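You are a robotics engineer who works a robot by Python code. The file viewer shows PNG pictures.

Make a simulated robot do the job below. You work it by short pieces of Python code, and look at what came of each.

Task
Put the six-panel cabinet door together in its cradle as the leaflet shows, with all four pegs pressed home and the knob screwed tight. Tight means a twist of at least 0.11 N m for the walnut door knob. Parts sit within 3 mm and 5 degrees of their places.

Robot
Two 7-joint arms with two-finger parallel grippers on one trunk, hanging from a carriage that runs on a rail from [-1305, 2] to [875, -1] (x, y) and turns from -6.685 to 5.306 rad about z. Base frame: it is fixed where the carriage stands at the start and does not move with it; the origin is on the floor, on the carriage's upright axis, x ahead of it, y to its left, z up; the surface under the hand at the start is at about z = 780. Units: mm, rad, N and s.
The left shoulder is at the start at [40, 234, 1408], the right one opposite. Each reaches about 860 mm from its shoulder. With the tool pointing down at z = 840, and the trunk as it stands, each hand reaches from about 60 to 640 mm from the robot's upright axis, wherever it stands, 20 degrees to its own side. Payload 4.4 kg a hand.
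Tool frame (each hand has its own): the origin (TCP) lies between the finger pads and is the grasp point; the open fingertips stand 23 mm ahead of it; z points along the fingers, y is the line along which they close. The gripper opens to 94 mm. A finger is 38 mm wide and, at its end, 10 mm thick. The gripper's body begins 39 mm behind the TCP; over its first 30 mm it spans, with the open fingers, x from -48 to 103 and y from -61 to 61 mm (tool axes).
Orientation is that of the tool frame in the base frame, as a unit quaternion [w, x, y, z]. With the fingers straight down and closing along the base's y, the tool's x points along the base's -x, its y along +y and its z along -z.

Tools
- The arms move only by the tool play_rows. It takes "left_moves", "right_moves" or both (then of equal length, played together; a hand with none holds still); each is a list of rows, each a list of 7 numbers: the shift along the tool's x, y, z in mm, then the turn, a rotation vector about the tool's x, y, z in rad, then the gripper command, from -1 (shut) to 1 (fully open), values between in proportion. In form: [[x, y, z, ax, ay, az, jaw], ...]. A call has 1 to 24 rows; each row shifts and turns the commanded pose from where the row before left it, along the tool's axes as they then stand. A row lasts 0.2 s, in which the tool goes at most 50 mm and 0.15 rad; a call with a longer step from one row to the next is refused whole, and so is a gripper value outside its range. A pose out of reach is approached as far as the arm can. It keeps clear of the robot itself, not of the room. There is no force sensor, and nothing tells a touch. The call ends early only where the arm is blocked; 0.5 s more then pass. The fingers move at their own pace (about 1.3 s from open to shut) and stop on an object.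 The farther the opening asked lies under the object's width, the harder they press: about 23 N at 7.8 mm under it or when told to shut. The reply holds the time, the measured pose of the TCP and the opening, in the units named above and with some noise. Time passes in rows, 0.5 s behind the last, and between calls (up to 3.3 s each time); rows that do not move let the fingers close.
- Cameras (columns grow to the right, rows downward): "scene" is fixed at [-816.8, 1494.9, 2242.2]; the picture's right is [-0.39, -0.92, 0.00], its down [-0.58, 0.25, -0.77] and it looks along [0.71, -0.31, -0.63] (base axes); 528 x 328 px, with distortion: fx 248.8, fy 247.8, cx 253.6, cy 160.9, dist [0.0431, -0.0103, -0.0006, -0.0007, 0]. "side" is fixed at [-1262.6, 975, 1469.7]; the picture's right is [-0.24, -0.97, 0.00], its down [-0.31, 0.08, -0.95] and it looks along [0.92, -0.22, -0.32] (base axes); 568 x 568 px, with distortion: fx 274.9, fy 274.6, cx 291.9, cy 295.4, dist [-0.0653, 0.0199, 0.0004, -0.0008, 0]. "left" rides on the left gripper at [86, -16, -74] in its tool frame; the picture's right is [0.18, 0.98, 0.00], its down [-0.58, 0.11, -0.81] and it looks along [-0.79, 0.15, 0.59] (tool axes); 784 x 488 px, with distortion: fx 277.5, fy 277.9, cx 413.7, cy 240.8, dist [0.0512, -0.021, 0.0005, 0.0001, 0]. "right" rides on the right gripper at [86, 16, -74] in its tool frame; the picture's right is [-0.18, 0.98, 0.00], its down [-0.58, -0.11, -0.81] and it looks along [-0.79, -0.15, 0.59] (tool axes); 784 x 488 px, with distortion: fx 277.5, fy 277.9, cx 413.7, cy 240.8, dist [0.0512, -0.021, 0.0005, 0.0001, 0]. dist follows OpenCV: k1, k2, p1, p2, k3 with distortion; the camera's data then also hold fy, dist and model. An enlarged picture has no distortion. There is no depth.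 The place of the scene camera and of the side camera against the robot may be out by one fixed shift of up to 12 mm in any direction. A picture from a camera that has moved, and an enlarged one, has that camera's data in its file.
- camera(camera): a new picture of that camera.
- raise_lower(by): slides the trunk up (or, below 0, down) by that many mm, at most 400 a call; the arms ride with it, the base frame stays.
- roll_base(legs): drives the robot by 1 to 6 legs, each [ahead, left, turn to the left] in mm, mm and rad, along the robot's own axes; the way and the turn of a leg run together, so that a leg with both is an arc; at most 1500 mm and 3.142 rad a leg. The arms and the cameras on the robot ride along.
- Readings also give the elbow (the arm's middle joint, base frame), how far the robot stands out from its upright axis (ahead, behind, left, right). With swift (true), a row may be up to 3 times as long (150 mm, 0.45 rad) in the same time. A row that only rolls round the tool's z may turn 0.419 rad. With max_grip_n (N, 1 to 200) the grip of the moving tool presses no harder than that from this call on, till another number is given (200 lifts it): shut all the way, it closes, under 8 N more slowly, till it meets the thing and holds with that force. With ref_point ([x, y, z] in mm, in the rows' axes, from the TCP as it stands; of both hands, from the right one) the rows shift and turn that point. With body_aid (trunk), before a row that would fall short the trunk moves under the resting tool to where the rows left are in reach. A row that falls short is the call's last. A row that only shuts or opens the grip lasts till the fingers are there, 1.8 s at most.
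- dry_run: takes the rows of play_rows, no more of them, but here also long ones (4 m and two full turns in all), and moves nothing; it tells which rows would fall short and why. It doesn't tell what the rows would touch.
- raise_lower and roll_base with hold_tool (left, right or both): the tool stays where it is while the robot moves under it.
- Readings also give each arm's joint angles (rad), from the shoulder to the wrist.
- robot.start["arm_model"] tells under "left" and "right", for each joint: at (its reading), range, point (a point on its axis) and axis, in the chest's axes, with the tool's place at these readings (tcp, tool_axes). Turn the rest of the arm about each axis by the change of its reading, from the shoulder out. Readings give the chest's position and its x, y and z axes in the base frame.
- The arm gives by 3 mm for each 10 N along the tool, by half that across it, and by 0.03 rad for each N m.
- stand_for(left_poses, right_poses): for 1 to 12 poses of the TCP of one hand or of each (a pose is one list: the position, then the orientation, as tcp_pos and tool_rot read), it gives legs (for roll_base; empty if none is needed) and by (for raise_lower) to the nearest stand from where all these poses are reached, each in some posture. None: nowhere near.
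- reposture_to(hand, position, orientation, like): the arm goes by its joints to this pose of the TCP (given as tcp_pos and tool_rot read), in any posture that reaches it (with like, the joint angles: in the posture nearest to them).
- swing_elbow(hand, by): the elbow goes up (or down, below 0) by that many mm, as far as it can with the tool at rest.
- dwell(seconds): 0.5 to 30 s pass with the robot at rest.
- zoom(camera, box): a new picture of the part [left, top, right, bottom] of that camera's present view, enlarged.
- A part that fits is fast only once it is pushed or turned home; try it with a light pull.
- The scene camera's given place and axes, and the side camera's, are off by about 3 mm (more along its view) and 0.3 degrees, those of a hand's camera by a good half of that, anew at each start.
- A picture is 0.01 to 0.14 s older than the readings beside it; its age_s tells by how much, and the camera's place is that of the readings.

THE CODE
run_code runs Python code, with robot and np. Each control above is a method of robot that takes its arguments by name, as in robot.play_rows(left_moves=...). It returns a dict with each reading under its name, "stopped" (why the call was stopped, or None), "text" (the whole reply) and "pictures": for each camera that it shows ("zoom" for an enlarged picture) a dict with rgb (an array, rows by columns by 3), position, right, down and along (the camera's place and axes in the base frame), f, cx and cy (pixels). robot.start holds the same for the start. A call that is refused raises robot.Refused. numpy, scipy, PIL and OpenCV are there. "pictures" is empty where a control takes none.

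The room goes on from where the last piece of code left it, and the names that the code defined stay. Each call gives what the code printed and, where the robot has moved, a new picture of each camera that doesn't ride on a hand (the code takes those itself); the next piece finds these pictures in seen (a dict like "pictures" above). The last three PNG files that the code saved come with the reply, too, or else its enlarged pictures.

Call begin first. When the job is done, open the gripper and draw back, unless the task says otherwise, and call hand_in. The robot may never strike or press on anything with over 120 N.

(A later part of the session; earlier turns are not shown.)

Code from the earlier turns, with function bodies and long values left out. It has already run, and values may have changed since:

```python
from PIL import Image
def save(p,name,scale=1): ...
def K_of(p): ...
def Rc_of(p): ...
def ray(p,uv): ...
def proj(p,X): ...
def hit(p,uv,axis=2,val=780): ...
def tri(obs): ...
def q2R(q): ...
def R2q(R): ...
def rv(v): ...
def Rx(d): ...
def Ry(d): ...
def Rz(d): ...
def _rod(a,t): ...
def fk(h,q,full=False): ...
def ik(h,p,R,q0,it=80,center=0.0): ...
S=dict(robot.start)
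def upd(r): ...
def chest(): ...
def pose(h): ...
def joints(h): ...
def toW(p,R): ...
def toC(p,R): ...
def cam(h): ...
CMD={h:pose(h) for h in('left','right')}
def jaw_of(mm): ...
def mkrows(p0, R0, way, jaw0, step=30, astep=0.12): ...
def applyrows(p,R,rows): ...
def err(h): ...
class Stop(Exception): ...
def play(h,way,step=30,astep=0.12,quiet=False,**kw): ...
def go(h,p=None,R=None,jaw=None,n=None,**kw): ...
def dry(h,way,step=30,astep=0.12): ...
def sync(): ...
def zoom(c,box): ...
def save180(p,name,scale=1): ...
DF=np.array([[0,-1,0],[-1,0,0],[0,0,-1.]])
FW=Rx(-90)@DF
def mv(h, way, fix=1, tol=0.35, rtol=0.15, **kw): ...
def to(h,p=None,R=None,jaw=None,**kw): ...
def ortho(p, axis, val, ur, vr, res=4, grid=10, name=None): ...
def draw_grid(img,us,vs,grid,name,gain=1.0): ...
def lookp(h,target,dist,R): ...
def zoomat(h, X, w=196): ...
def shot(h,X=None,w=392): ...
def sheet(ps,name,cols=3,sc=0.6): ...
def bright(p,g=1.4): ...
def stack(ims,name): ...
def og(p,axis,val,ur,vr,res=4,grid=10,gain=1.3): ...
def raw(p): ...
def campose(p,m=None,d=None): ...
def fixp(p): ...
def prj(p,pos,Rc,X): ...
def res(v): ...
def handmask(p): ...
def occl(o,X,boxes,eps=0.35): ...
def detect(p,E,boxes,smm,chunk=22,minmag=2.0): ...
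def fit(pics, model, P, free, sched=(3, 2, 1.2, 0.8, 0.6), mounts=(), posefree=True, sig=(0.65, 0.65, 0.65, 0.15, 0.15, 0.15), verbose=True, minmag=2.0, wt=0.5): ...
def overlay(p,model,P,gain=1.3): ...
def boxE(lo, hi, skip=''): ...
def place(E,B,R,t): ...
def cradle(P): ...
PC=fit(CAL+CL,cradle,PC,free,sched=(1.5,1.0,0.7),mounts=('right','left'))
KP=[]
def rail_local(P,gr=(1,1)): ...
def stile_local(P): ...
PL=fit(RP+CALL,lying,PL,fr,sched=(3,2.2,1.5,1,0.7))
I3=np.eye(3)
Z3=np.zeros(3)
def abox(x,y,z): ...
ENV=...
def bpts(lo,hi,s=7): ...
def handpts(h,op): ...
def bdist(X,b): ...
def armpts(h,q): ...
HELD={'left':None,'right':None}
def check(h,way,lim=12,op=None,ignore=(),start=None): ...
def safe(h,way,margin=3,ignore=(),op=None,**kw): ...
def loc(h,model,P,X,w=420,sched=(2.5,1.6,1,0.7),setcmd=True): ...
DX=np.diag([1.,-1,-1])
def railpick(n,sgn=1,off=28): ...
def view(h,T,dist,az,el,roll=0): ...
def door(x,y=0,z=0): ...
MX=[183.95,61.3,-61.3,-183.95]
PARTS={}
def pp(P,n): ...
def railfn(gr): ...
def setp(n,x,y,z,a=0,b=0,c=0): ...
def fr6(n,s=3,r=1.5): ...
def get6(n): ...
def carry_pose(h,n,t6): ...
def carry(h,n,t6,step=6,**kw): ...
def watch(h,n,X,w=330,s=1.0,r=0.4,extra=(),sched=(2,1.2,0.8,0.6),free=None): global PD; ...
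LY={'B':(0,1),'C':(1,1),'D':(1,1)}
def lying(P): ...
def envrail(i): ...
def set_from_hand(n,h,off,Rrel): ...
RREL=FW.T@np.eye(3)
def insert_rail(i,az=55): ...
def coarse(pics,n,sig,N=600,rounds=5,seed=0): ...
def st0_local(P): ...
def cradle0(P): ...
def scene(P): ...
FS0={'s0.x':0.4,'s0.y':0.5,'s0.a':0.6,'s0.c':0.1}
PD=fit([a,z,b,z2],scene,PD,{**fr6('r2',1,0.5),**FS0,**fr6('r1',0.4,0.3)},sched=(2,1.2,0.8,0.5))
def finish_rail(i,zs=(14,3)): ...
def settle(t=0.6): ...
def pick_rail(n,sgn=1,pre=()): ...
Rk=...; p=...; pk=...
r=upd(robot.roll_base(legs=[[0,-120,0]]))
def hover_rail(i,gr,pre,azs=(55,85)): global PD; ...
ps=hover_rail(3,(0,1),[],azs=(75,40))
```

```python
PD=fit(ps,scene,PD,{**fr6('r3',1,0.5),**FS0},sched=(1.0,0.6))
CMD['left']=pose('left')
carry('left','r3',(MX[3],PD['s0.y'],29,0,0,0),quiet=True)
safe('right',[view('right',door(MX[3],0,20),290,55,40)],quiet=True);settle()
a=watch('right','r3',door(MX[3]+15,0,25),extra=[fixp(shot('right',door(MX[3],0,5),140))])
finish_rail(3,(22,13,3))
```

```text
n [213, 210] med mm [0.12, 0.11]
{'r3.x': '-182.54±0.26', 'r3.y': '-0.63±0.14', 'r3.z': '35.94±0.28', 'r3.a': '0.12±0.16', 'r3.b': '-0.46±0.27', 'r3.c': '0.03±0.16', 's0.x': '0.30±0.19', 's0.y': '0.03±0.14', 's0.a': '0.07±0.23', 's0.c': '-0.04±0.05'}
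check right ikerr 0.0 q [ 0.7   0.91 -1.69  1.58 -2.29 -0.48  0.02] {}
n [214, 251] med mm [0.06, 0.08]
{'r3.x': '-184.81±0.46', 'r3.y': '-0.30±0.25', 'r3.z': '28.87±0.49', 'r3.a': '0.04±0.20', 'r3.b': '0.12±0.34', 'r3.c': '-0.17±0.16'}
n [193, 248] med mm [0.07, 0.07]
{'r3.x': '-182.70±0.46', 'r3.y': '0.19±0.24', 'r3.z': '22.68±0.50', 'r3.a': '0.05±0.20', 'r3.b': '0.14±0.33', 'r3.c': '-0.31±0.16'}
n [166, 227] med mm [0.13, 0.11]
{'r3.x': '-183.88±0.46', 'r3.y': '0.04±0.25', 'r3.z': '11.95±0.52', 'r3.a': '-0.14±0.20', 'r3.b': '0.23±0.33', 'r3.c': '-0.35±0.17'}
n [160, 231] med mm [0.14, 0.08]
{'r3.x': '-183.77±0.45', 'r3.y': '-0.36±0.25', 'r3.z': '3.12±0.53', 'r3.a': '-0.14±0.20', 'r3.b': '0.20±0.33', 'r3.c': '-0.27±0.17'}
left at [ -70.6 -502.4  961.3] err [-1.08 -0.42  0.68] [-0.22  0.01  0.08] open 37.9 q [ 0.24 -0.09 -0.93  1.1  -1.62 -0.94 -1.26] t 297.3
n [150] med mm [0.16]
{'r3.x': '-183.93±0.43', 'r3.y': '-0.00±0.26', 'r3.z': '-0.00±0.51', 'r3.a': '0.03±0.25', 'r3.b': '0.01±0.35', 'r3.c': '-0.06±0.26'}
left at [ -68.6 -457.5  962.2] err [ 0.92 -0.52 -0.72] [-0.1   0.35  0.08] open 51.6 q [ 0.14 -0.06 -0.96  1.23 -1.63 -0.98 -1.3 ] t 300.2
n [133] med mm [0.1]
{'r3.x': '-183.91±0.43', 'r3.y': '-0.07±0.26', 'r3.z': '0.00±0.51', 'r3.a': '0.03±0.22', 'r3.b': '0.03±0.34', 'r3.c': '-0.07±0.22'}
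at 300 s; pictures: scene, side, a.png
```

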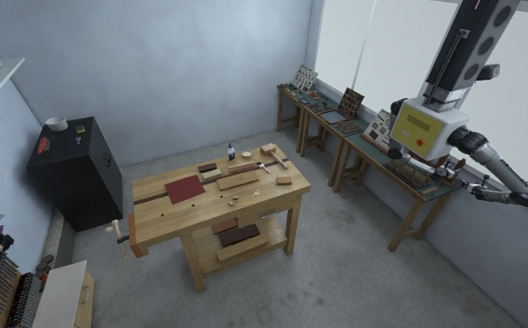

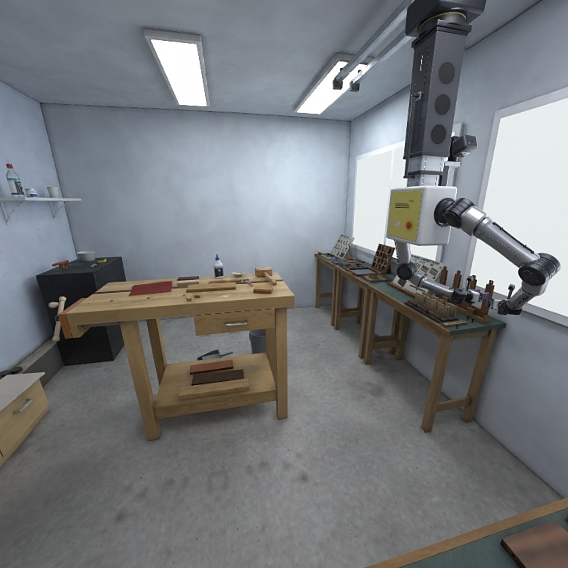

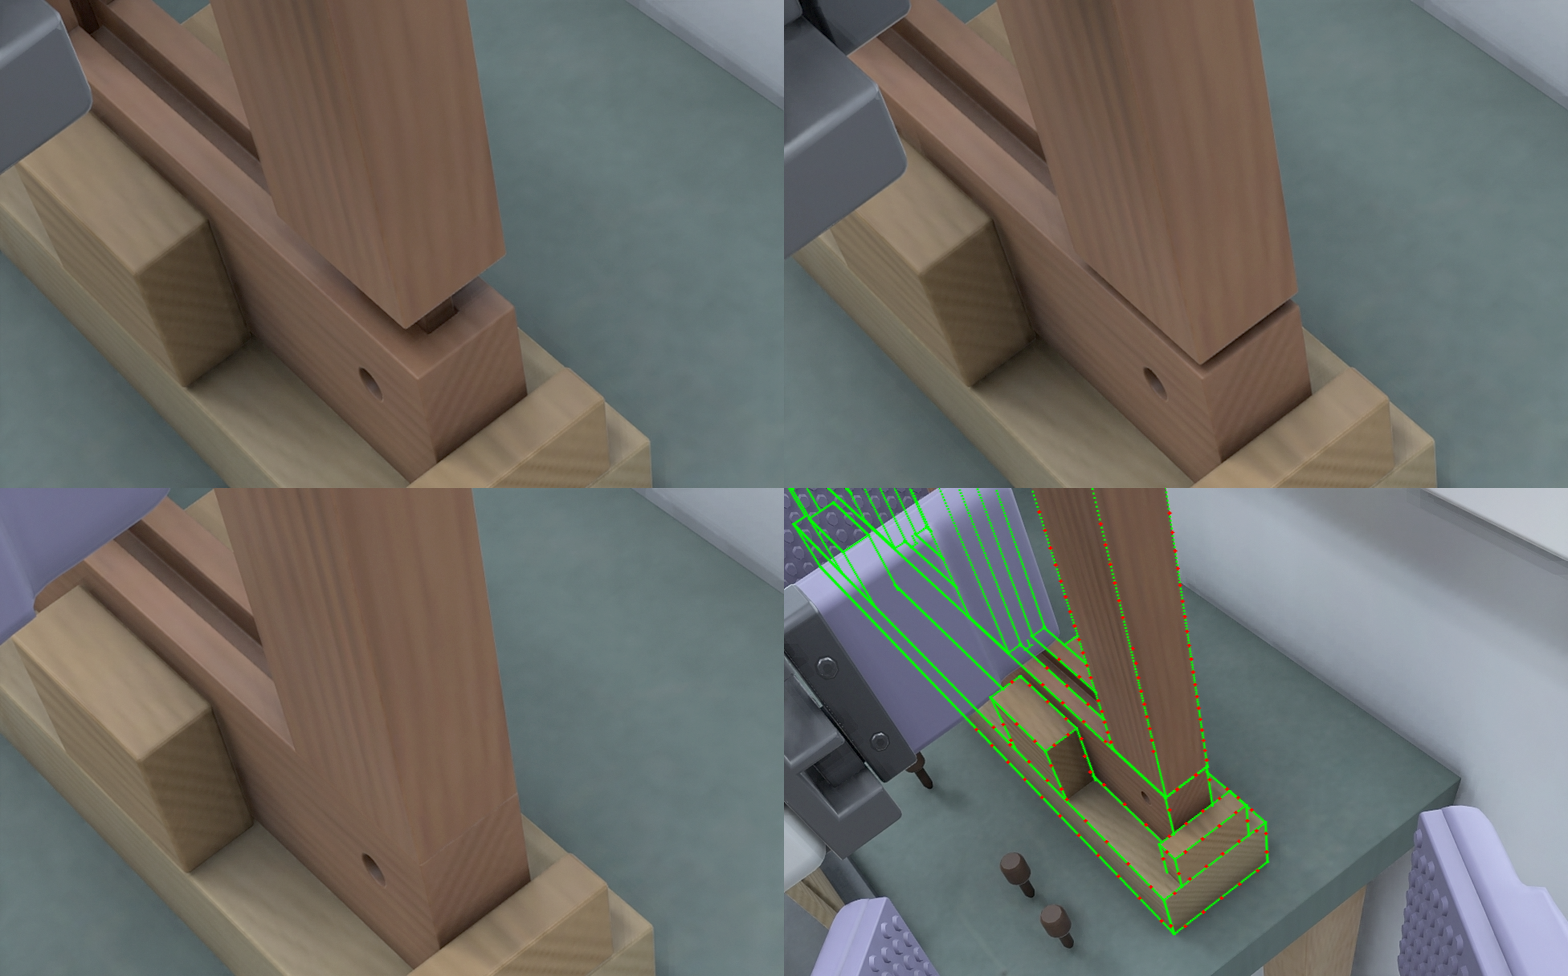

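```python
CMD['left']=pose('left');safe('left',[((0,-360,1030),FW),((200,-330,1060),Rx(-70)@DF)])
CMD['right']=pose('right');safe('right',[((-270,-360,1050),Rz(20)@Rx(-60)@DF)])
r=upd(robot.roll_base(legs=[[0,115,0]]));print(r['stopped'],S['robot x, y, heading']);settle();sync()
FP=[]
for h,Tg,d,az,el in [('left',(180,-517,940),340,-15,22),('right',(40,-517,940),340,35,25),('left',(220,-517,1000),280,-20,50),('right',(0,-517,1000),280,30,50)]:
    safe(h,[view(h,Tg,d,az,el)],quiet=True);settle();FP.append(fixp(shot(h,Tg,460)))
for i in range(4): setp('r%d'%i,MX[i],0,0)
setp('s0',0,0,0)
fit(FP,scene,PD,{},sched=(2.5,1.5,1))
fr={**FS0}
for i in range(4): fr.update(fr6('r%d'%i,0.4,0.5))
PD=fit(FP,scene,PD,fr,sched=(1.5,1,0.6))
sheet([overlay(x,scene,PD) for x in FP],'a.png',2,1)
```

```text
check left ikerr 0.0 q [-0.34  0.68 -0.68  2.32 -0.86 -0.99 -1.87] {}
left at [ 199.2 -329.7 1059.8] err [-0.8  0.3 -0.2] [-0.08  0.13 -0.09] open 51.6 q [-0.33  0.68 -0.69  2.31 -0.86 -0.99 -1.86] t 303.1
check right ikerr 0.0 q [ 0.39  1.21 -1.35  2.24 -0.57 -0.72 -1.54] {}
right at [-268.2 -360.4 1051.3] err [ 1.8 -0.4  1.3] [ 0.18 -0.03 -0.41] open 93.9 q [ 0.43  1.21 -1.39  2.25 -0.56 -0.74 -1.53] t 304.9
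None [113.6, -1.7, -1.594]
check left ikerr 0.0 q [-0.32  0.61 -0.85  1.9  -1.87 -0.8  -1.03] {}
check right ikerr 0.0 q [ 0.22  1.   -1.35  1.87 -1.87 -0.77 -0.62] {}
check left ikerr 0.0 q [ 0.03  0.86 -0.82  2.38 -0.33 -0.91 -2.1 ] {}
check right ikerr 0.0 q [ 0.61  1.1  -1.4   2.3  -0.37 -0.7  -1.75] {}
n [310, 344, 291, 334] med mm [0.23, 0.16, 0.17, 0.16]
{}
n [309, 343, 292, 334] med mm [0.15, 0.11, 0.12, 0.1]
{'s0.x': '-0.03±0.27', 's0.y': '-0.14±0.09', 's0.a': '-0.44±0.23', 's0.c': '0.08±0.04', 'r0.x': '184.28±0.21', 'r0.y': '0.35±0.19', 'r0.z': '-0.02±0.24', 'r0.a': '0.06±0.10', 'r0.b': '0.05±0.10', 'r0.c': '-0.13±0.25', 'r1.x': '61.75±0.15', 'r1.y': '0.11±0.15', 'r1.z': '-0.01±0.17', 'r1.a': '0.11±0.08', 'r1.b': '-0.01±0.07', 'r1.c': '-0.17±0.22', 'r2.x': '-60.62±0.15', 'r2.y': '-0.04±0.14', 'r2.z': '0.14±0.16', 'r2.a': '0.09±0.07', 'r2.b': '0.04±0.07', 'r2.c': '0.13±0.21', 'r3.x': '-183.86±0.16', 'r3.y': '0.02±0.17', 'r3.z': '0.16±0.20', 'r3.a': '0.14±0.09', 'r3.b': '0.03±0.08', 'r3.c': '0.09±0.23'}
at 316 s; pictures: scene, side, a.png
```

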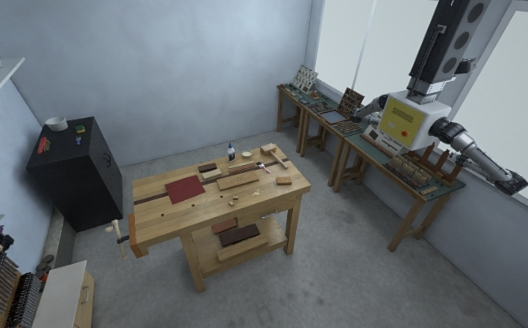

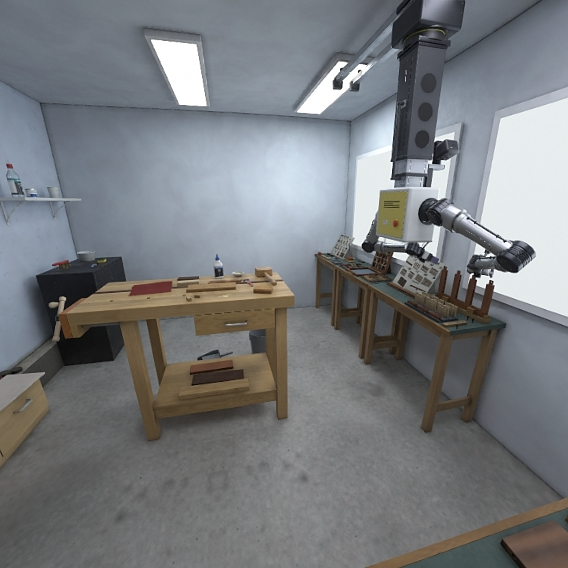

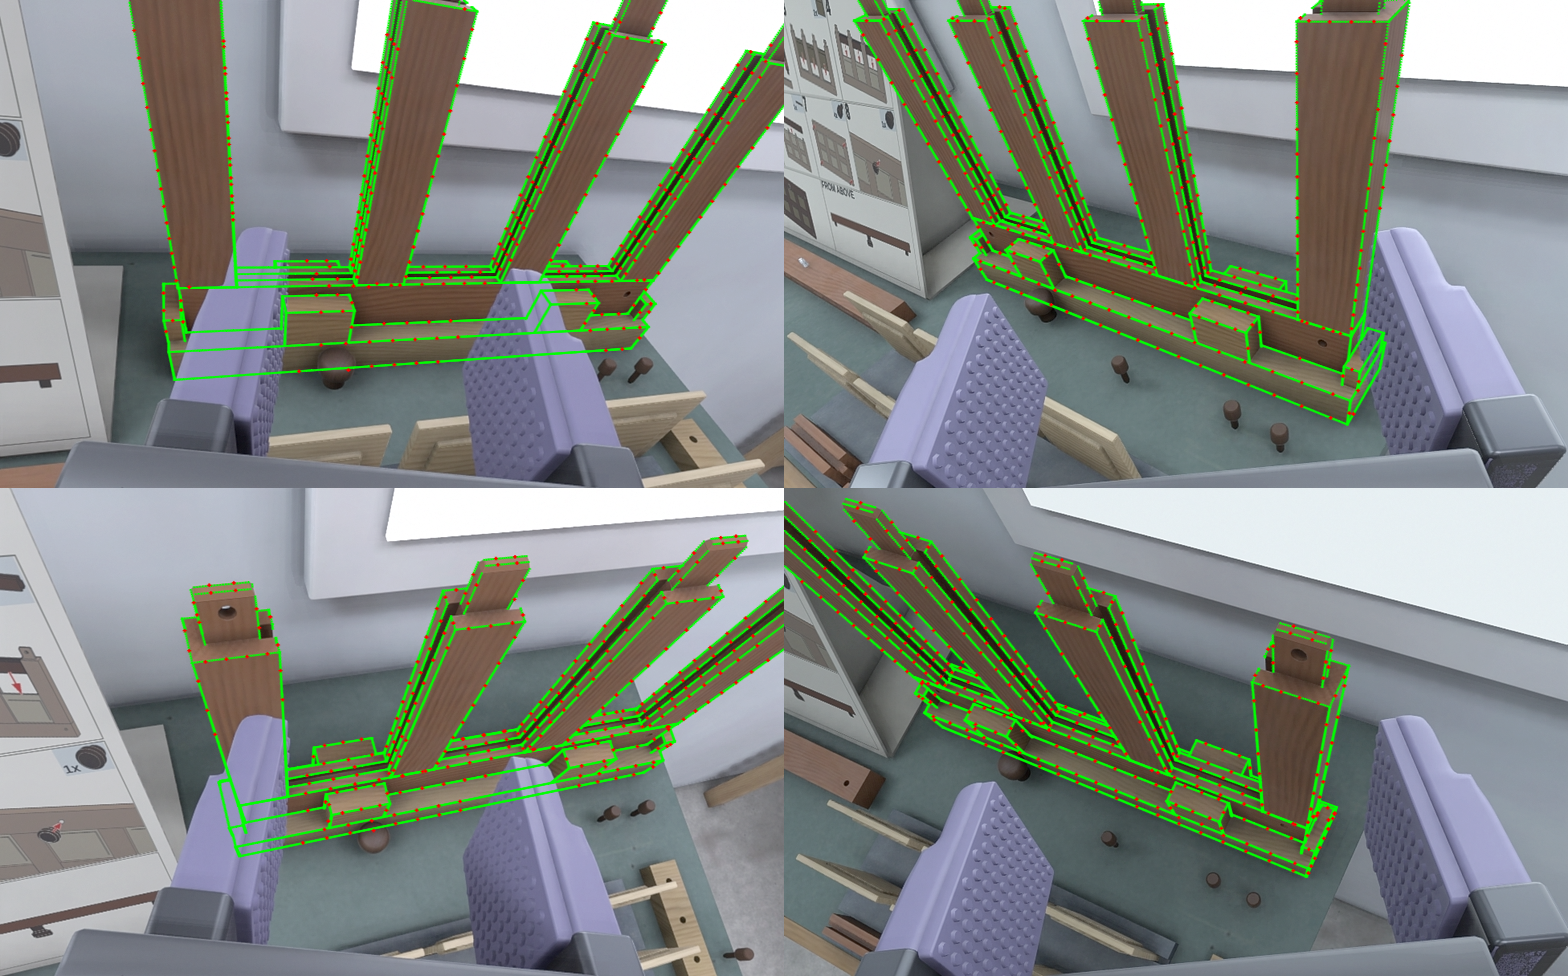

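```python
for p in KP: fixp(p)
for n,a_,b_ in [('F0l',(75,215),(66,176)),('F0r',(235,187),(224,145)),('F1l',(260,181),(252,136)),('F1r',(438,148),(429,102)),('F2l',(465,143),(459,93)),('F2r',(672,104),(662,53)),('B0l',(33,103),(74,95)),('B0r',(200,66),(223,60)),('B1l',(232,57),(249,53)),('B1r',(424,15),(420,14)),('M1 front l',(319,279),(304,283)),('M1 front r',(443,259),(440,258)),('M2 front l',(484,251),(488,252))]:
    print(n,tri([(KP[0],a_),(KP[1],b_)]))
safe('right',[((-60,-330,1080),Rz(30)@Rx(-60)@DF),view('right',(20,-270,815),210,35,45)],quiet=True);settle()
a=fixp(shot('right',(-20,-250,810),150));b=fixp(shot('right',(-20,-310,870),150));c=fixp(shot('right',(20,-280,820),420));d=fixp(shot('right',(75,-250,810),150))
KP.append(c)
sheet([bright(x,1.2) for x in(a,b,c,d)],'a.png',2,1)
```

```text
F0l (array([ 307.74, -308.8 ,  869.23]), [1.49, 1.49])
F0r (array([ 211.46, -307.67,  868.91]), [1.74, 1.74])
F1l (array([ 195.57, -308.23,  870.46]), [0.88, 0.88])
F1r (array([ 100.69, -308.06,  868.64]), [0.95, 0.95])
F2l (array([  86.26, -307.85,  870.44]), [0.06, 0.06])
F2r (array([ -10.71, -307.89,  868.83]), [0.69, 0.69])
B0l (array([ 307.24, -363.92,  868.76]), [0.8, 0.8])
B0r (array([ 212.39, -363.12,  869.21]), [0.83, 0.83])
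B1l (array([ 196.05, -363.75,  869.04]), [1.62, 1.62])
B1r (array([ 100.3 , -362.87,  869.11]), [0.97, 0.97])
M1 front l (array([ 189.26, -249.35,  816.58]), [0.74, 0.74])
M1 front r (array([ 105.68, -249.95,  818.61]), [0.74, 0.74])
M2 front l (array([  78.64, -250.62,  815.39]), [0.05, 0.05])
check right ikerr 0.0 q [ 0.04  0.79 -1.56  1.68 -1.65 -0.82 -0.96] {}
at 320 s; pictures: scene, side, a.png
```

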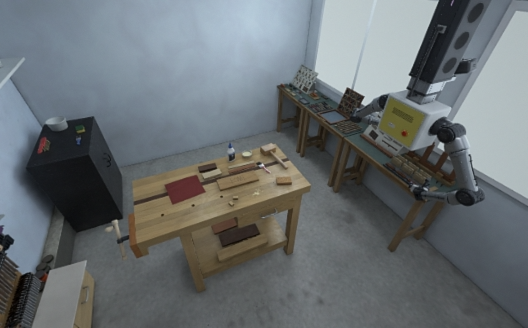

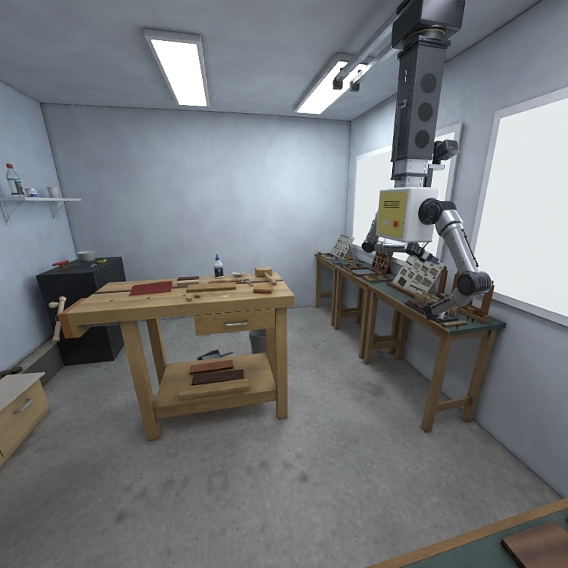

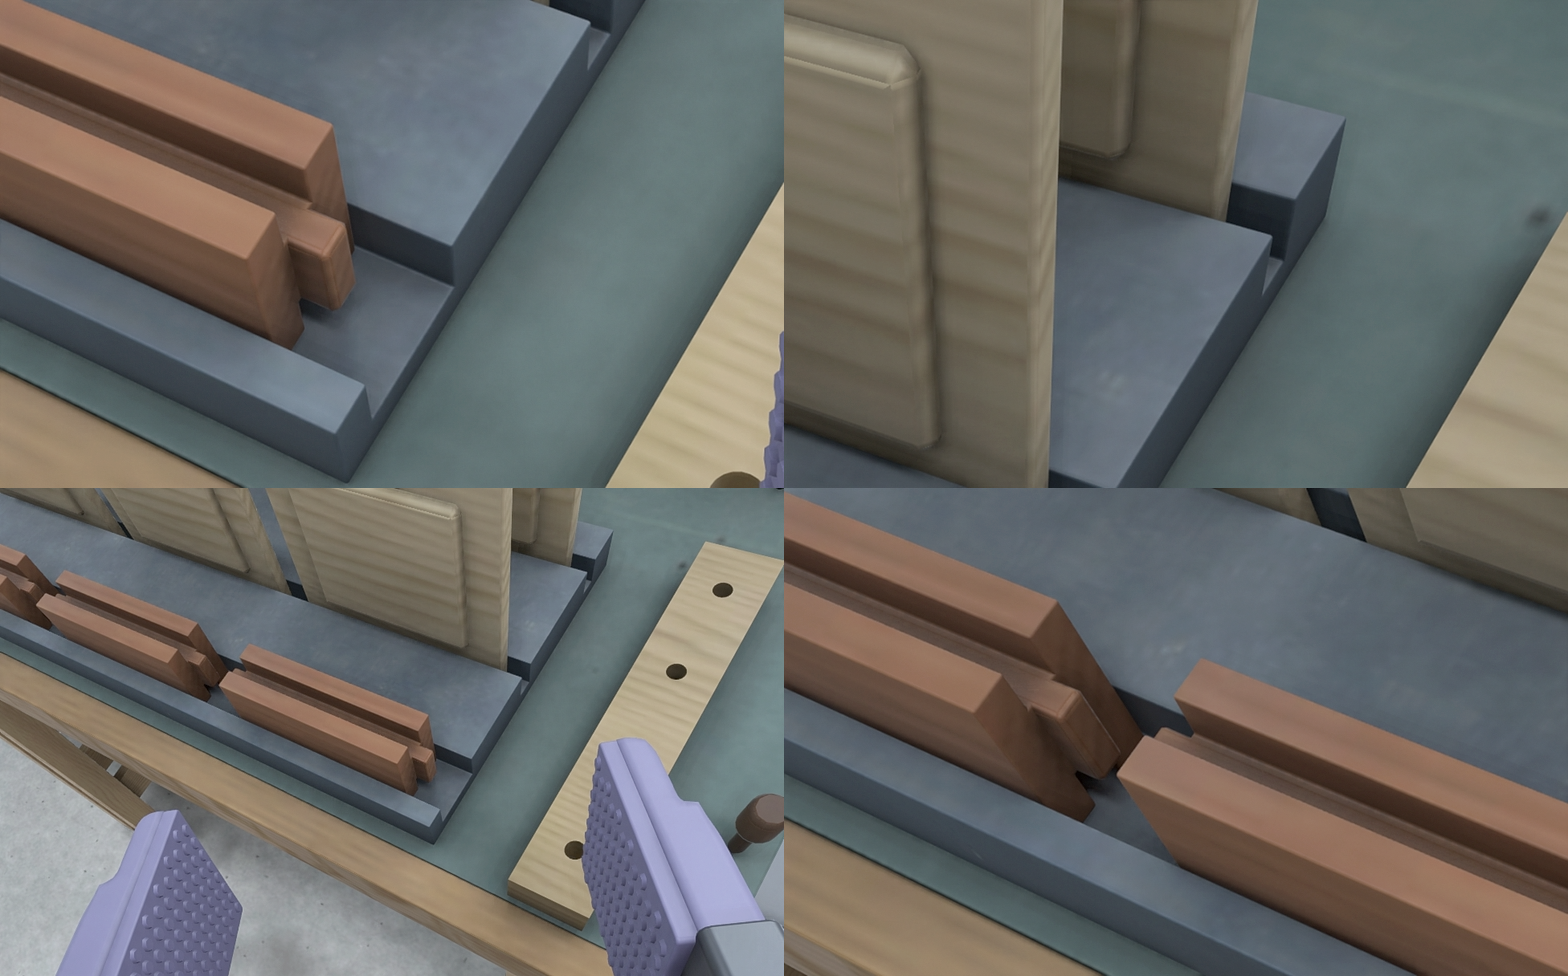

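```python
def panel_local(P):
    w,t,h,m,f=P['pw']/2,P['pt']/2,P['ph'],P['pm'],P['pf']/2
    E=boxE((-w,-t,0),(w,t,h));B=[((-w,-t,0),(w,t,h)),((-w+m,-f+.5,m),(w-m,f-.5,h-m))]
    for sy in(-1,1):
        for sx in(-1,1): E.append([(sx*(w-m),sy*f,m+1),(sx*(w-m),sy*f,h-m-1)])
        for z in(m,h-m): E.append([(-w+m+1,sy*f,z),(w-m-1,sy*f,z)])
    return E,B
def muntin_local(P):
    l,t,h,g=P['ml']/2,P['rt']/2,P['mh'],3.5;E=[];B=[]
    for sy in(-1,1):
        ys=sorted([sy*g,sy*t]);E+=boxE((-l,ys[0],0),(l,ys[1],h));B.append(((-l,ys[0],0),(l,ys[1],h)))
    E=[e for e in E if not(abs(e[0][1])<4 and e[0][2]!=e[1][2])]
    B.append(((-l,-t,7),(l,t,h-7)))
    for sx in(-1,1):
        xs=sorted([sx*l,sx*(l+P['mt'])]);E+=[e for e in boxE((xs[0],-2.8,7.2),(xs[1],2.8,h-7.2)) if max(abs(e[0][0]),abs(e[1][0]))>l+1];B.append(((xs[0],-2.8,7.2),(xs[1],2.8,h-7.2)))
    return E,B
RK=['F0','F1','F2','B0','B1','B2','M0','M1','M2']
def rack(P):
    E=[];B=[]
    for n in RK:
        e,b=place(*(muntin_local if n[0]=='M' else panel_local)(P),Rx(P[n+'a']),(P[n+'x'],P[n+'y'],P['fz']));E+=e;B+=b
    for y0,y1 in ((P['k0'],P['k1']),(P['k2'],P['k3']),(P['k4'],P['k5']),(P['k6'],P['k7'])):
        e,b=place([e for e in boxE((P['kx0'],y0,780.4),(P['kx1'],y1,P['kz']),'bv')],[((P['kx0'],y0,780.4),(P['kx1'],y1,P['kz']))],I3,Z3);E+=e;B+=b
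    return np.array(E),B
PK=dict(pw=96,pt=5.6,ph=82,pm=15,pf=11,ml=83.6,mh=30,mt=6,rt=21.55,fz=787,kz=797,kx0=-21,kx1=317,k0=-387,k1=-367,k2=-360,k3=-311.5,k4=-304.5,k5=-272.5,k6=-249,k7=-241)
for n in RK: PK.update({n+'x':259-111*int(n[1]),n+'y':{'F':-308,'B':-363.4,'M':-260.8}[n[0]],n+'a':0})
sheet([overlay(p,rack,PK) for p in (KP[0],KP[1],KP[3],KP[4])],'a.png',2,1)
```

```text
at 320 s; pictures: a.png
```

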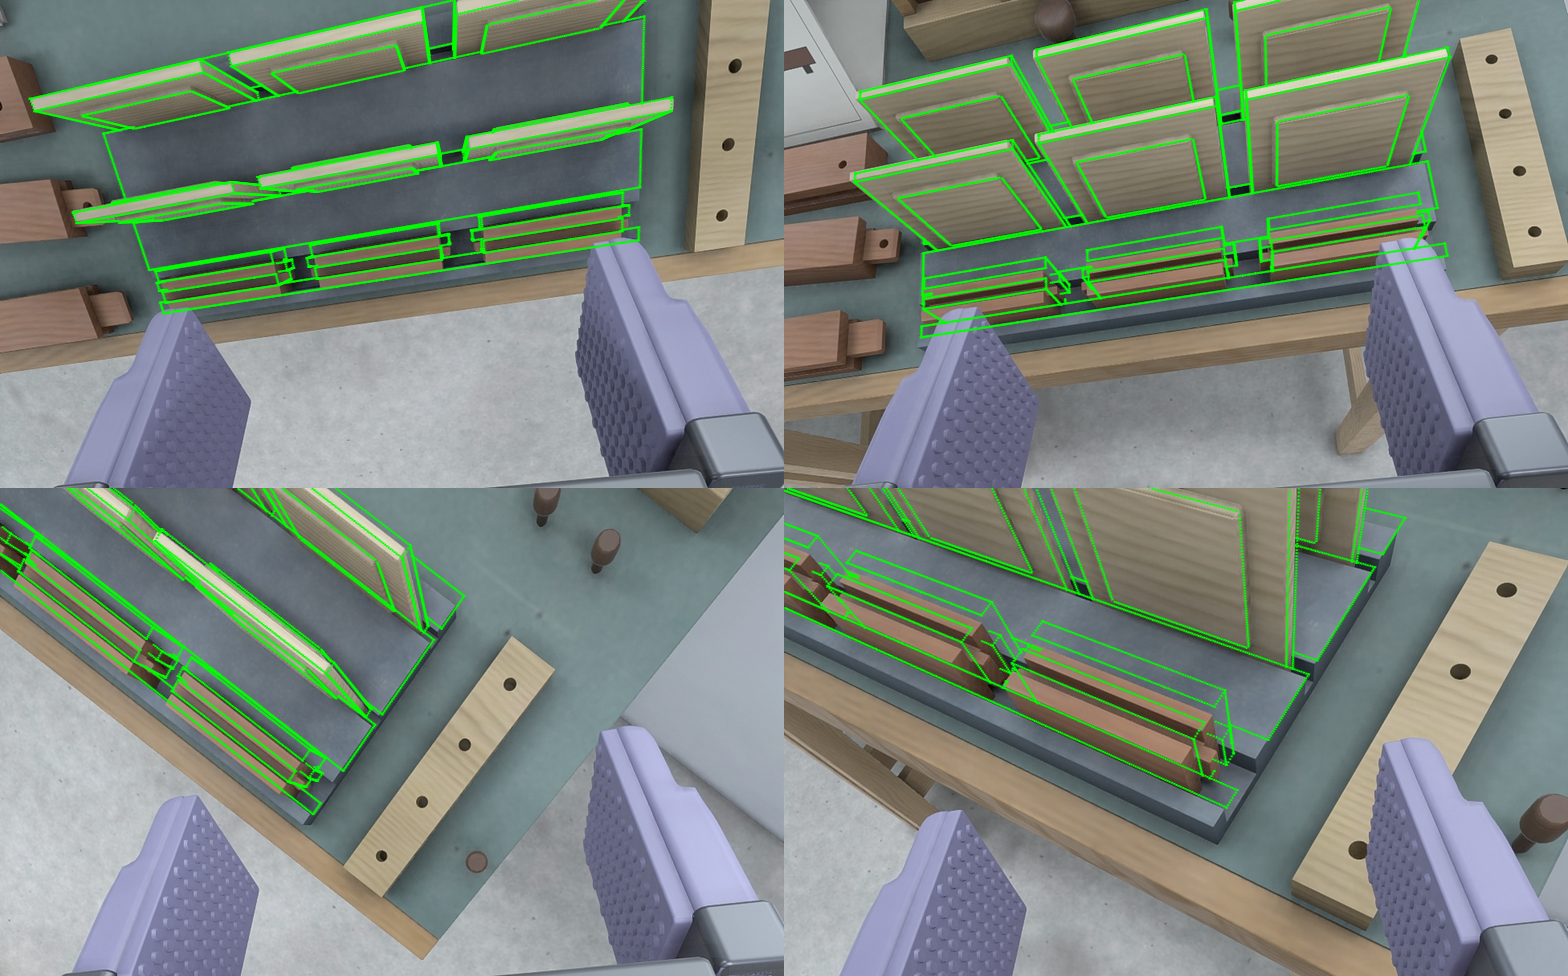

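```python
PK.update(k0=-381,k5=-264.5,k6=-241,k7=-233,pm=14)
for n in RK[6:]: PK[n+'y']=-252.8
fr={k:2 for k in PK};fr['rt']=0.1;fr['fz']=1.5
for n in RK: fr[n+'a']=0.5
PK=fit(KP+[a,d],rack,PK,fr,sched=(2.5,1.8,1.2,0.8))
sheet([overlay(p,rack,PK) for p in (KP[0],KP[1],a,KP[4])],'a.png',2,1)
```

```text
n [444, 398, 299, 288, 265, 119, 244] med mm [0.16, 0.08, 0.08, 0.11, 0.07, 0.07, 0.03]
{'pw': '96.11±0.18', 'pt': '5.32±0.06', 'ph': '81.40±0.23', 'pm': '14.70±0.09', 'pf': '11.10±0.12', 'ml': '83.49±0.19', 'mh': '26.71±0.16', 'mt': '5.83±0.10', 'rt': '21.65±0.06', 'fz': '787.80±0.55', 'kz': '796.30±0.54', 'kx0': '-20.31±0.30', 'kx1': '317.96±0.63', 'k0': '-381.33±0.46', 'k1': '-367.00±2.00', 'k2': '-357.88±0.38', 'k3': '-311.50±2.00', 'k4': '-303.44±0.33', 'k5': '-264.09±0.30', 'k6': '-240.77±0.29', 'k7': '-232.65±0.28', 'F0x': '260.32±0.50', 'F0y': '-307.41±0.37', 'F0a': '-0.08±0.18', 'F1x': '148.78±0.36', 'F1y': '-307.02±0.34', 'F1a': '0.10±0.14', 'F2x': '37.41±0.29', 'F2y': '-307.62±0.34', 'F2a': '-0.33±0.13', 'B0x': '260.20±0.51', 'B0y': '-361.68±0.42', 'B0a': '0.10±0.19', 'B1x': '148.60±0.37', 'B1y': '-361.77±0.41', 'B1a': '0.01±0.17', 'B2x': '37.33±0.30', 'B2y': '-361.80±0.38', 'B2a': '0.00±0.14', 'M0x': '260.17±0.50', 'M0y': '-252.28±0.33', 'M0a': '0.26±0.38', 'M1x': '148.66±0.36', 'M1y': '-252.21±0.31', 'M1a': '0.22±0.28', 'M2x': '37.29±0.29', 'M2y': '-252.22±0.31', 'M2a': '0.15±0.27'}
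at 320 s; pictures: a.png
```

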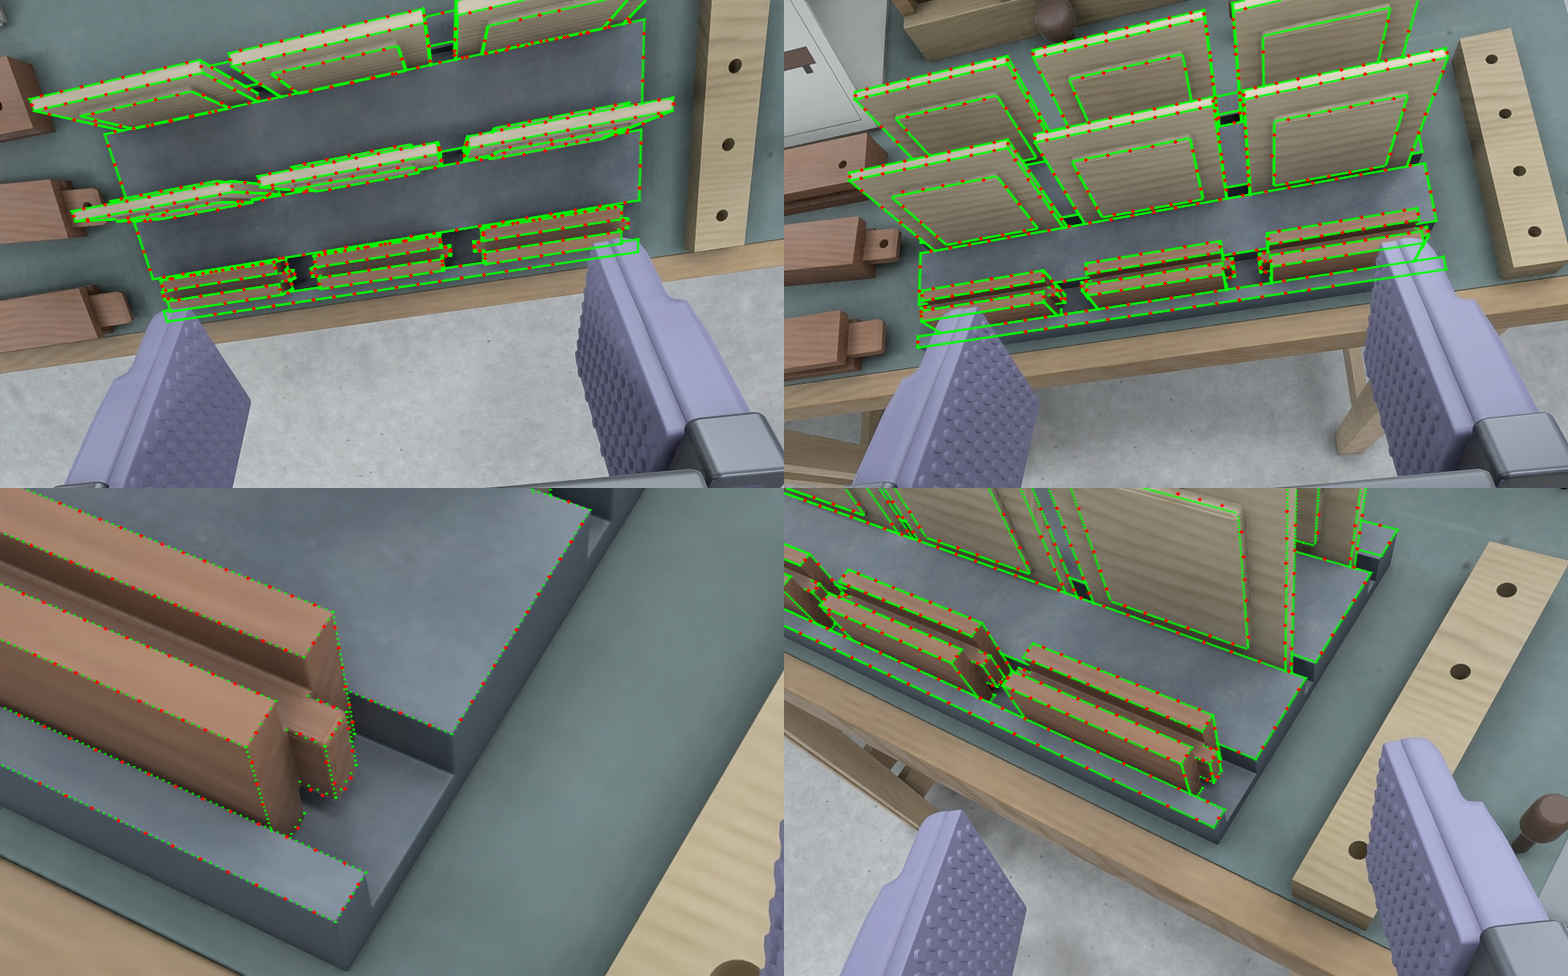

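```python
PK['k1']=PK['k2']-7.5;PK['k3']=PK['k4']-7.5
PD.update({k:PK[k] for k in('pw','pt','ph','pm','pf','ml','mh','mt')})
del ENV['panels'],ENV['muntins']
for n in RK:
    x,y=PK[n+'x'],PK[n+'y']
    ENV[n]=abox((x-48,x+48),(y-11,y+11),(786,815)) if n[0]=='M' else abox((x-48.3,x+48.3),(y-3,y+3),(786,869.3))
ENV['rack']=abox((-21,318),(-382,-232),(780,796.4))
CMD['right']=pose('right');safe('right',[((-60,-250,1000),CMD['right'][1])],quiet=True)
r=upd(robot.raise_lower(by=70));settle();sync();print(S['chest position'])
def pick_part(h,n,dz,op,sgn=1,s=10,pre=()):
    top=PK['fz']+(PK['mh'] if n[0]=='M' else PK['ph']);Rk=DX if sgn>0 else Rz(180)@DX
    pk=np.array([PK[n+'x']+sgn*s,PK[n+'y'],top+dz]);CMD[h]=pose(h)
    safe(h,list(pre)+[(pk+[0,0,110],Rk,jaw_of(op))],quiet=True);settle();CMD[h]=pose(h)
    safe(h,[(pk+[0,0,40],Rk)],quiet=True);settle()
    p=loc(h,rack,PK,pk,600)
    check(h,[(pk,Rk)])
    go(h,pk+[0,0,20],Rk,quiet=True);go(h,pk,Rk,step=8);settle(0.5)
    p=loc(h,rack,PK,pk,600,sched=(2,1.2,0.7))
    if np.abs(CMD[h][0]-pk).max()>0.7: go(h,pk,Rk,n=2)
    go(h,jaw=-1)
    return pk,Rk,p
pk,Rk,p=pick_part('left','F0',10.5,24,pre=[((280,-350,1100),DF),((275,-320,1050),DX)])
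p2=fixp(shot('left',pk,600))
sheet([overlay(p,rack,PK),p2],'a.png',2,1)
```

```text
check right ikerr 0.0 q [ 0.16  1.03 -1.47  2.17 -1.22 -0.71 -1.35] {}
[112.5, -0.7, 1496.5]
check left ikerr 0.0 q [-0.11  0.33 -0.51  1.98  0.24 -1.71 -0.95] {}
check left ikerr 0.0 q [-0.11  0.31 -0.54  1.76  0.21 -1.5  -0.97] {}
n [192] med mm [0.13]
{}
loc left [ 267.  -307.9  918.9] vs cmd [-3.31 -0.49 -0.79] [-0.25  0.23 -0.08] d [-0.86  0.65  0.03  0.06  0.13  0.06]
check left ikerr 0.0 q [-0.1   0.28 -0.55  1.61  0.19 -1.38 -1.  ] {('finger', 'F0'): (8.8, [269.0, -308.0, 889.0])}
left at [ 273.1 -308.4  880.4] err [ 2.78 -0.99  0.7 ] [ 0.11 -0.11 -0.11] open 23.9 q [-0.09  0.29 -0.55  1.61  0.2  -1.39 -1.  ] t 333.9
n [132] med mm [0.09]
{}
loc left [ 273.84 -307.62  881.6 ] vs cmd [ 3.52 -0.21  1.9 ] [ 0.14 -0.   -0.05] d [-0.16  0.82  0.44  0.02 -0.03  0.21]
left at [ 269.5 -309.1  878.3] err [-0.82 -1.69 -1.4 ] [ 0.11 -0.11  0.  ] open 23.9 q [-0.09  0.28 -0.55  1.6   0.2  -1.39 -0.99] t 335.1
left at [ 269.7 -308.7  878.4] err [-0.62 -1.29 -1.3 ] [ 0.11 -0.34 -0.23] open 5.3 q [-0.09  0.28 -0.56  1.61  0.19 -1.39 -0.99] t 335.8
at 336 s; pictures: scene, side, a.png
```

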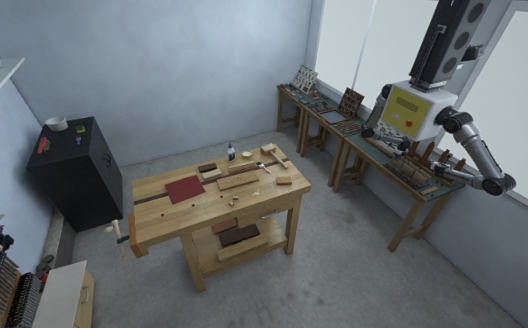

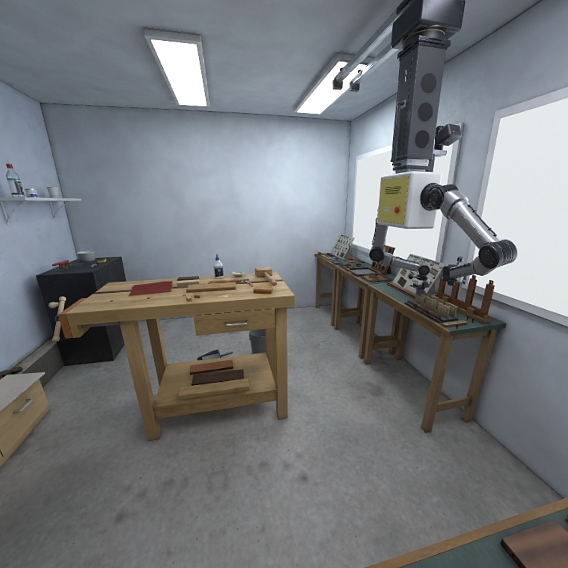

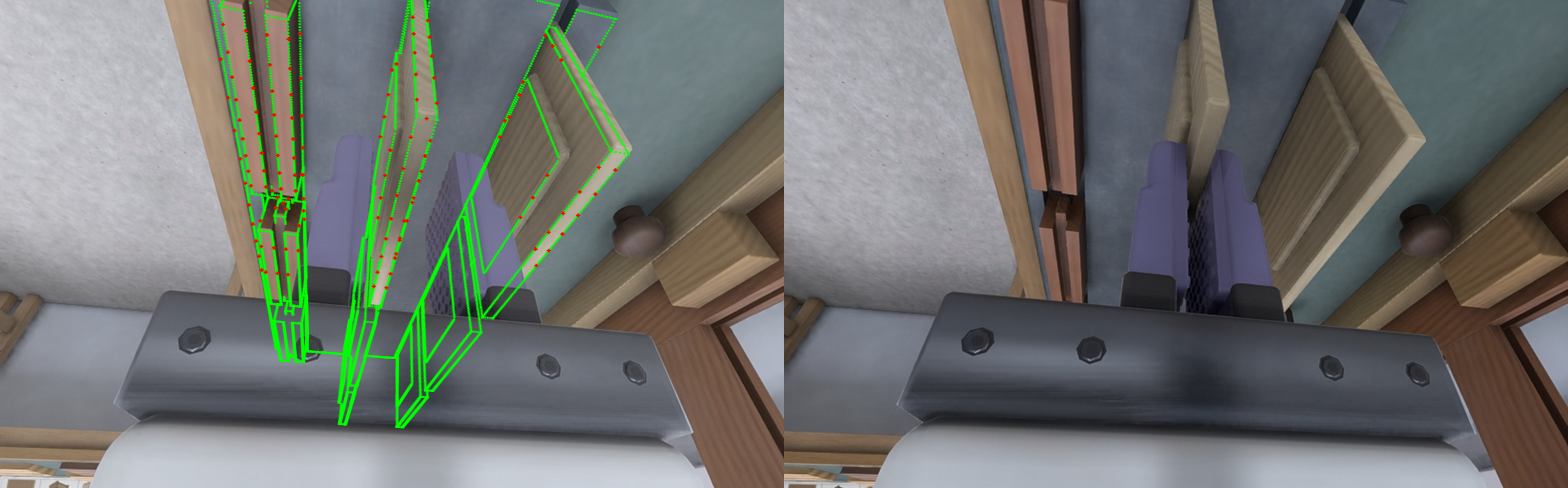

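```python
del ENV['F0'];RK.remove('F0')
go('left',pk+[0,0,20],Rk,step=6)
HELD['left']=bpts((-10-48.3,-3,10),(-10+48.3,3,93),5)
BX=[(PD['r%d.x'%i]+PD['r%d.x'%(i+1)])/2 for i in range(3)];print(BX)
hv=door(BX[0]+10,0,167.4+26+6+93)
safe('left',[(pk+[0,0,120],Rk),((260,-400,1150),Rk),(hv+[0,0,15],Rk)])
for i in range(3): settle(0.7);print(err('left')[0],joints('left'))
go('left',hv,Rk)
for i in range(2): settle(0.7);print(err('left')[0],joints('left'))
PARTS['p0']=panel_local;set_from_hand('p0','left',(-10,0,92),DX.T)
c=fixp(shot('left',hv+[0,0,-60],600))
ps=[]
CMD['right']=pose('right')
for az,el in((25,15),(55,25)):
    safe('right',[view('right',door(BX[0],0,190),300,az,el)],quiet=True);settle();ps.append(fixp(shot('right',door(BX[0],0,200),330)))
sheet([overlay(x,scene,PD) for x in ps+[c]],'a.png',2,1)
```

```text
left at [ 270.8 -307.9  898.4] err [ 0.48 -0.49 -1.3 ] [ 0.11 -0.34 -0.11] open 5.2 q [-0.1   0.3  -0.55  1.68  0.2  -1.44 -0.98] t 337.0
[np.float64(123.01492530044138), np.float64(0.5664656729192643), np.float64(-122.24148683020326)]
check left ikerr 5.0 q [ 0.67  0.39 -0.75  1.69  0.75 -1.91 -0.75] {}
left at [ 246.6 -518.1 1153.5] err [-0.67 -0.87 -3.51] [ 0.11 -0.34 -0.11] open 5.2 q [ 0.78  0.47 -0.95  1.68  0.89 -1.79 -0.64] t 340.3
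[-0.97 -1.27 -3.21] [ 0.78  0.47 -0.95  1.68  0.89 -1.79 -0.64]
[-0.97 -1.17 -3.31] [ 0.78  0.47 -0.95  1.68  0.89 -1.79 -0.64]
[-0.97 -1.17 -3.21] [ 0.78  0.47 -0.95  1.68  0.89 -1.79 -0.64]
left at [ 245.5 -516.9 1142. ] err [-1.77  0.33 -0.01] [ 0.   -0.34 -0.23] open 5.2 q [ 0.77  0.47 -0.96  1.66  0.88 -1.77 -0.65] t 343.0
[-1.57  0.63 -0.21] [ 0.77  0.47 -0.96  1.66  0.88 -1.77 -0.65]
[-1.57  0.53 -0.21] [ 0.77  0.47 -0.96  1.66  0.88 -1.77 -0.65]
init p0 [121.99   0.72 200.13   0.11  -0.34  -0.03]
check right ikerr 0.0 q [ 0.23  0.34 -1.44  1.57 -1.71 -1.01 -1.09] {}
check right ikerr 0.0 q [ 0.64  0.65 -1.61  1.7  -1.83 -0.52 -0.56] {}
at 349 s; pictures: scene, side, a.png
```

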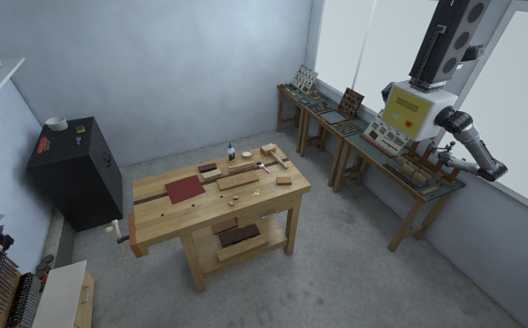

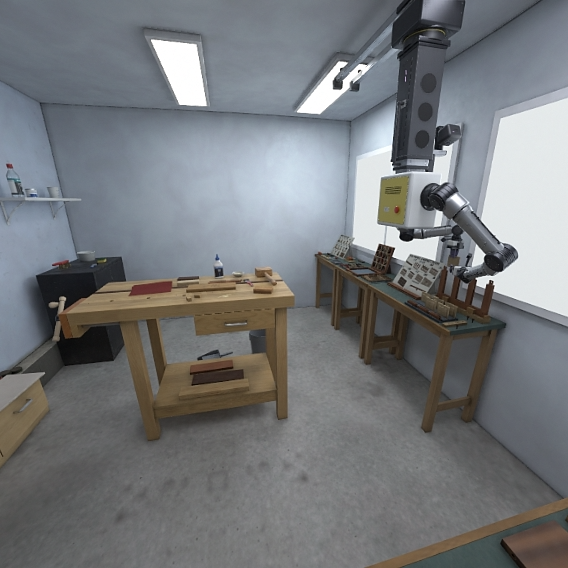

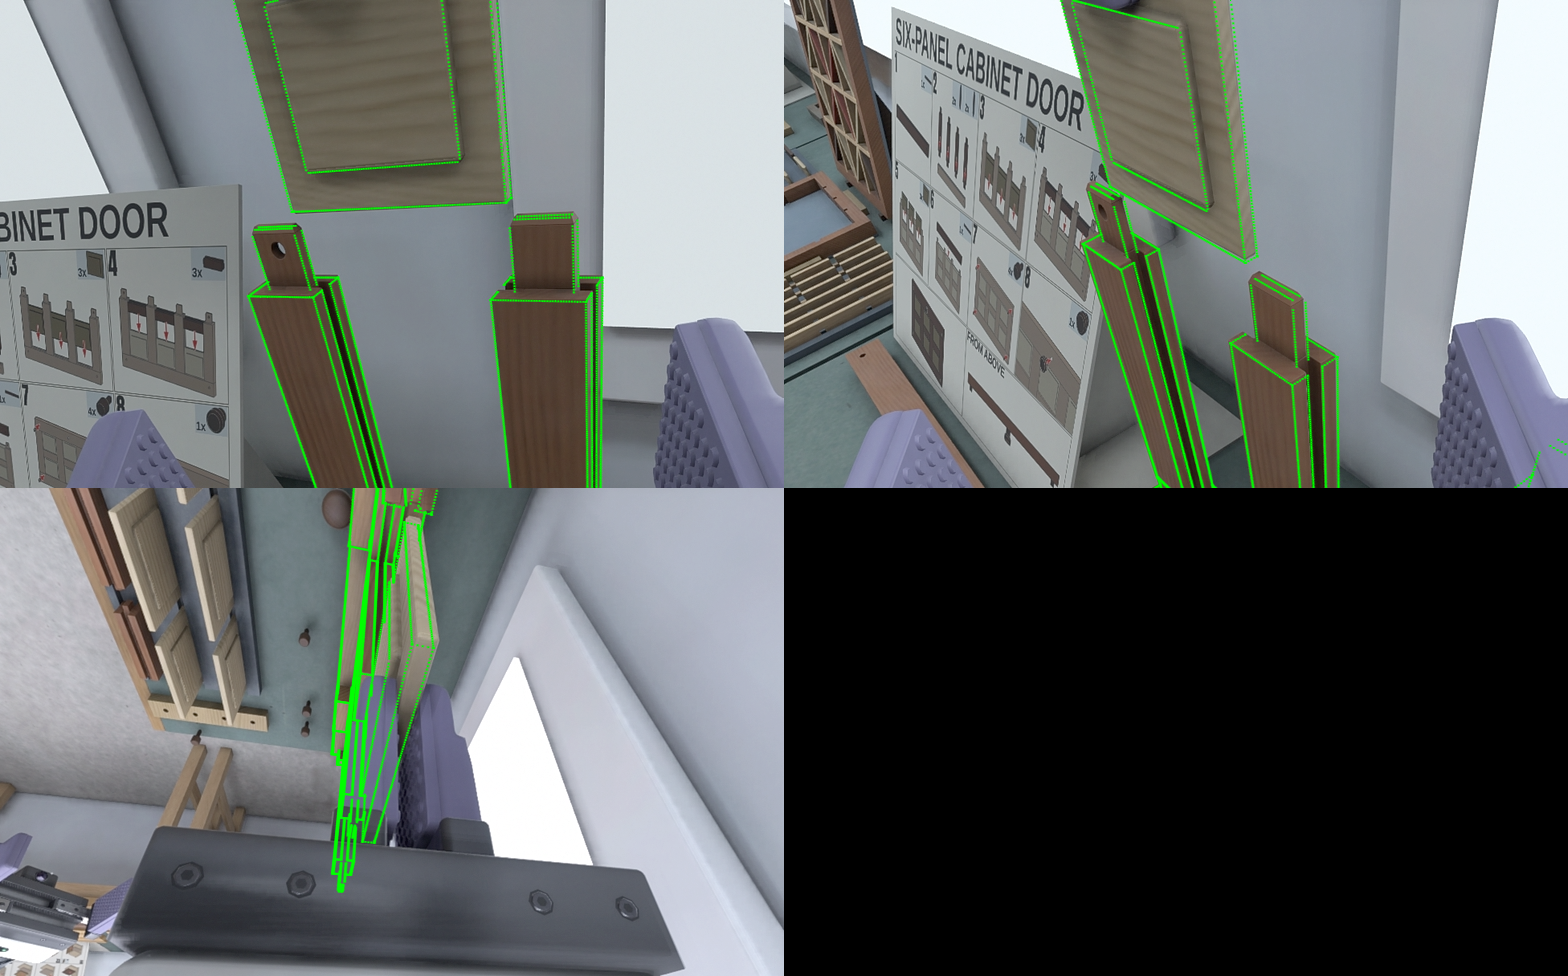

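```python
def camfit(pics,n):
    fn=PARTS.pop(n)
    try: fit(pics,scene,PD,{},sched=(2.5,1.5,1),verbose=False)
    finally: PARTS[n]=fn
def watch2(n,X,w=300,s=1.0,r=0.4,hands=('right','left'),sched=(2,1.2,0.8,0.6),zX=None,obs='right'):
    global PD
    ps=[fixp(shot(h,X,w) if h==obs else shot(h,pose(h)[0]+pose(h)[1]@[20,0,70],450)) for h in hands]
    if zX is not None: ps.append(fixp(shot(obs,zX,150)))
    camfit(ps,n);PD=fit(ps,scene,PD,fr6(n,s,r),sched=sched);return ps
camfit(ps+[c],'p0')
PD=fit(ps+[c],scene,PD,fr6('p0',2,1),sched=(2,1.2,0.8,0.6))
def topy(i): return np.mean([PD['r%d.y'%k]-np.radians(PD['r%d.a'%k])*167 for k in(i,i+1)])
print(topy(0))
CMD['left']=pose('left')
carry('left','p0',(BX[0],topy(0),195,0,0,0),step=3)
safe('right',[view('right',door(BX[0],0,180),280,35,20)],quiet=True);settle()
ps=watch2('p0',door(BX[0],0,190))
sheet([overlay(x,scene,PD) for x in ps],'a.png',2,1)
```

```text
n [169, 152, 92] med mm [0.08, 0.09, 0.25]
{'p0.x': '122.21±0.20', 'p0.y': '0.01±0.18', 'p0.z': '199.42±0.14', 'p0.a': '0.16±0.17', 'p0.b': '0.04±0.15', 'p0.c': '-0.10±0.10'}
-0.015705008500133302
left at [ 246.2 -516.6 1136.9] err [-0.13  1.25 -0.49] [-0.41  0.27 -0.21] open 5.2 q [ 0.76  0.48 -0.96  1.66  0.87 -1.75 -0.65] t 349.8
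check right ikerr 0.0 q [ 0.34  0.43 -1.45  1.61 -1.65 -0.78 -1.01] {}
n [163, 130] med mm [0.06, 0.19]
{'p0.x': '123.91±0.21', 'p0.y': '0.13±0.21', 'p0.z': '194.30±0.15', 'p0.a': '-0.01±0.17', 'p0.b': '0.27±0.16', 'p0.c': '-0.29±0.15'}
at 351 s; pictures: scene, side, a.png
```

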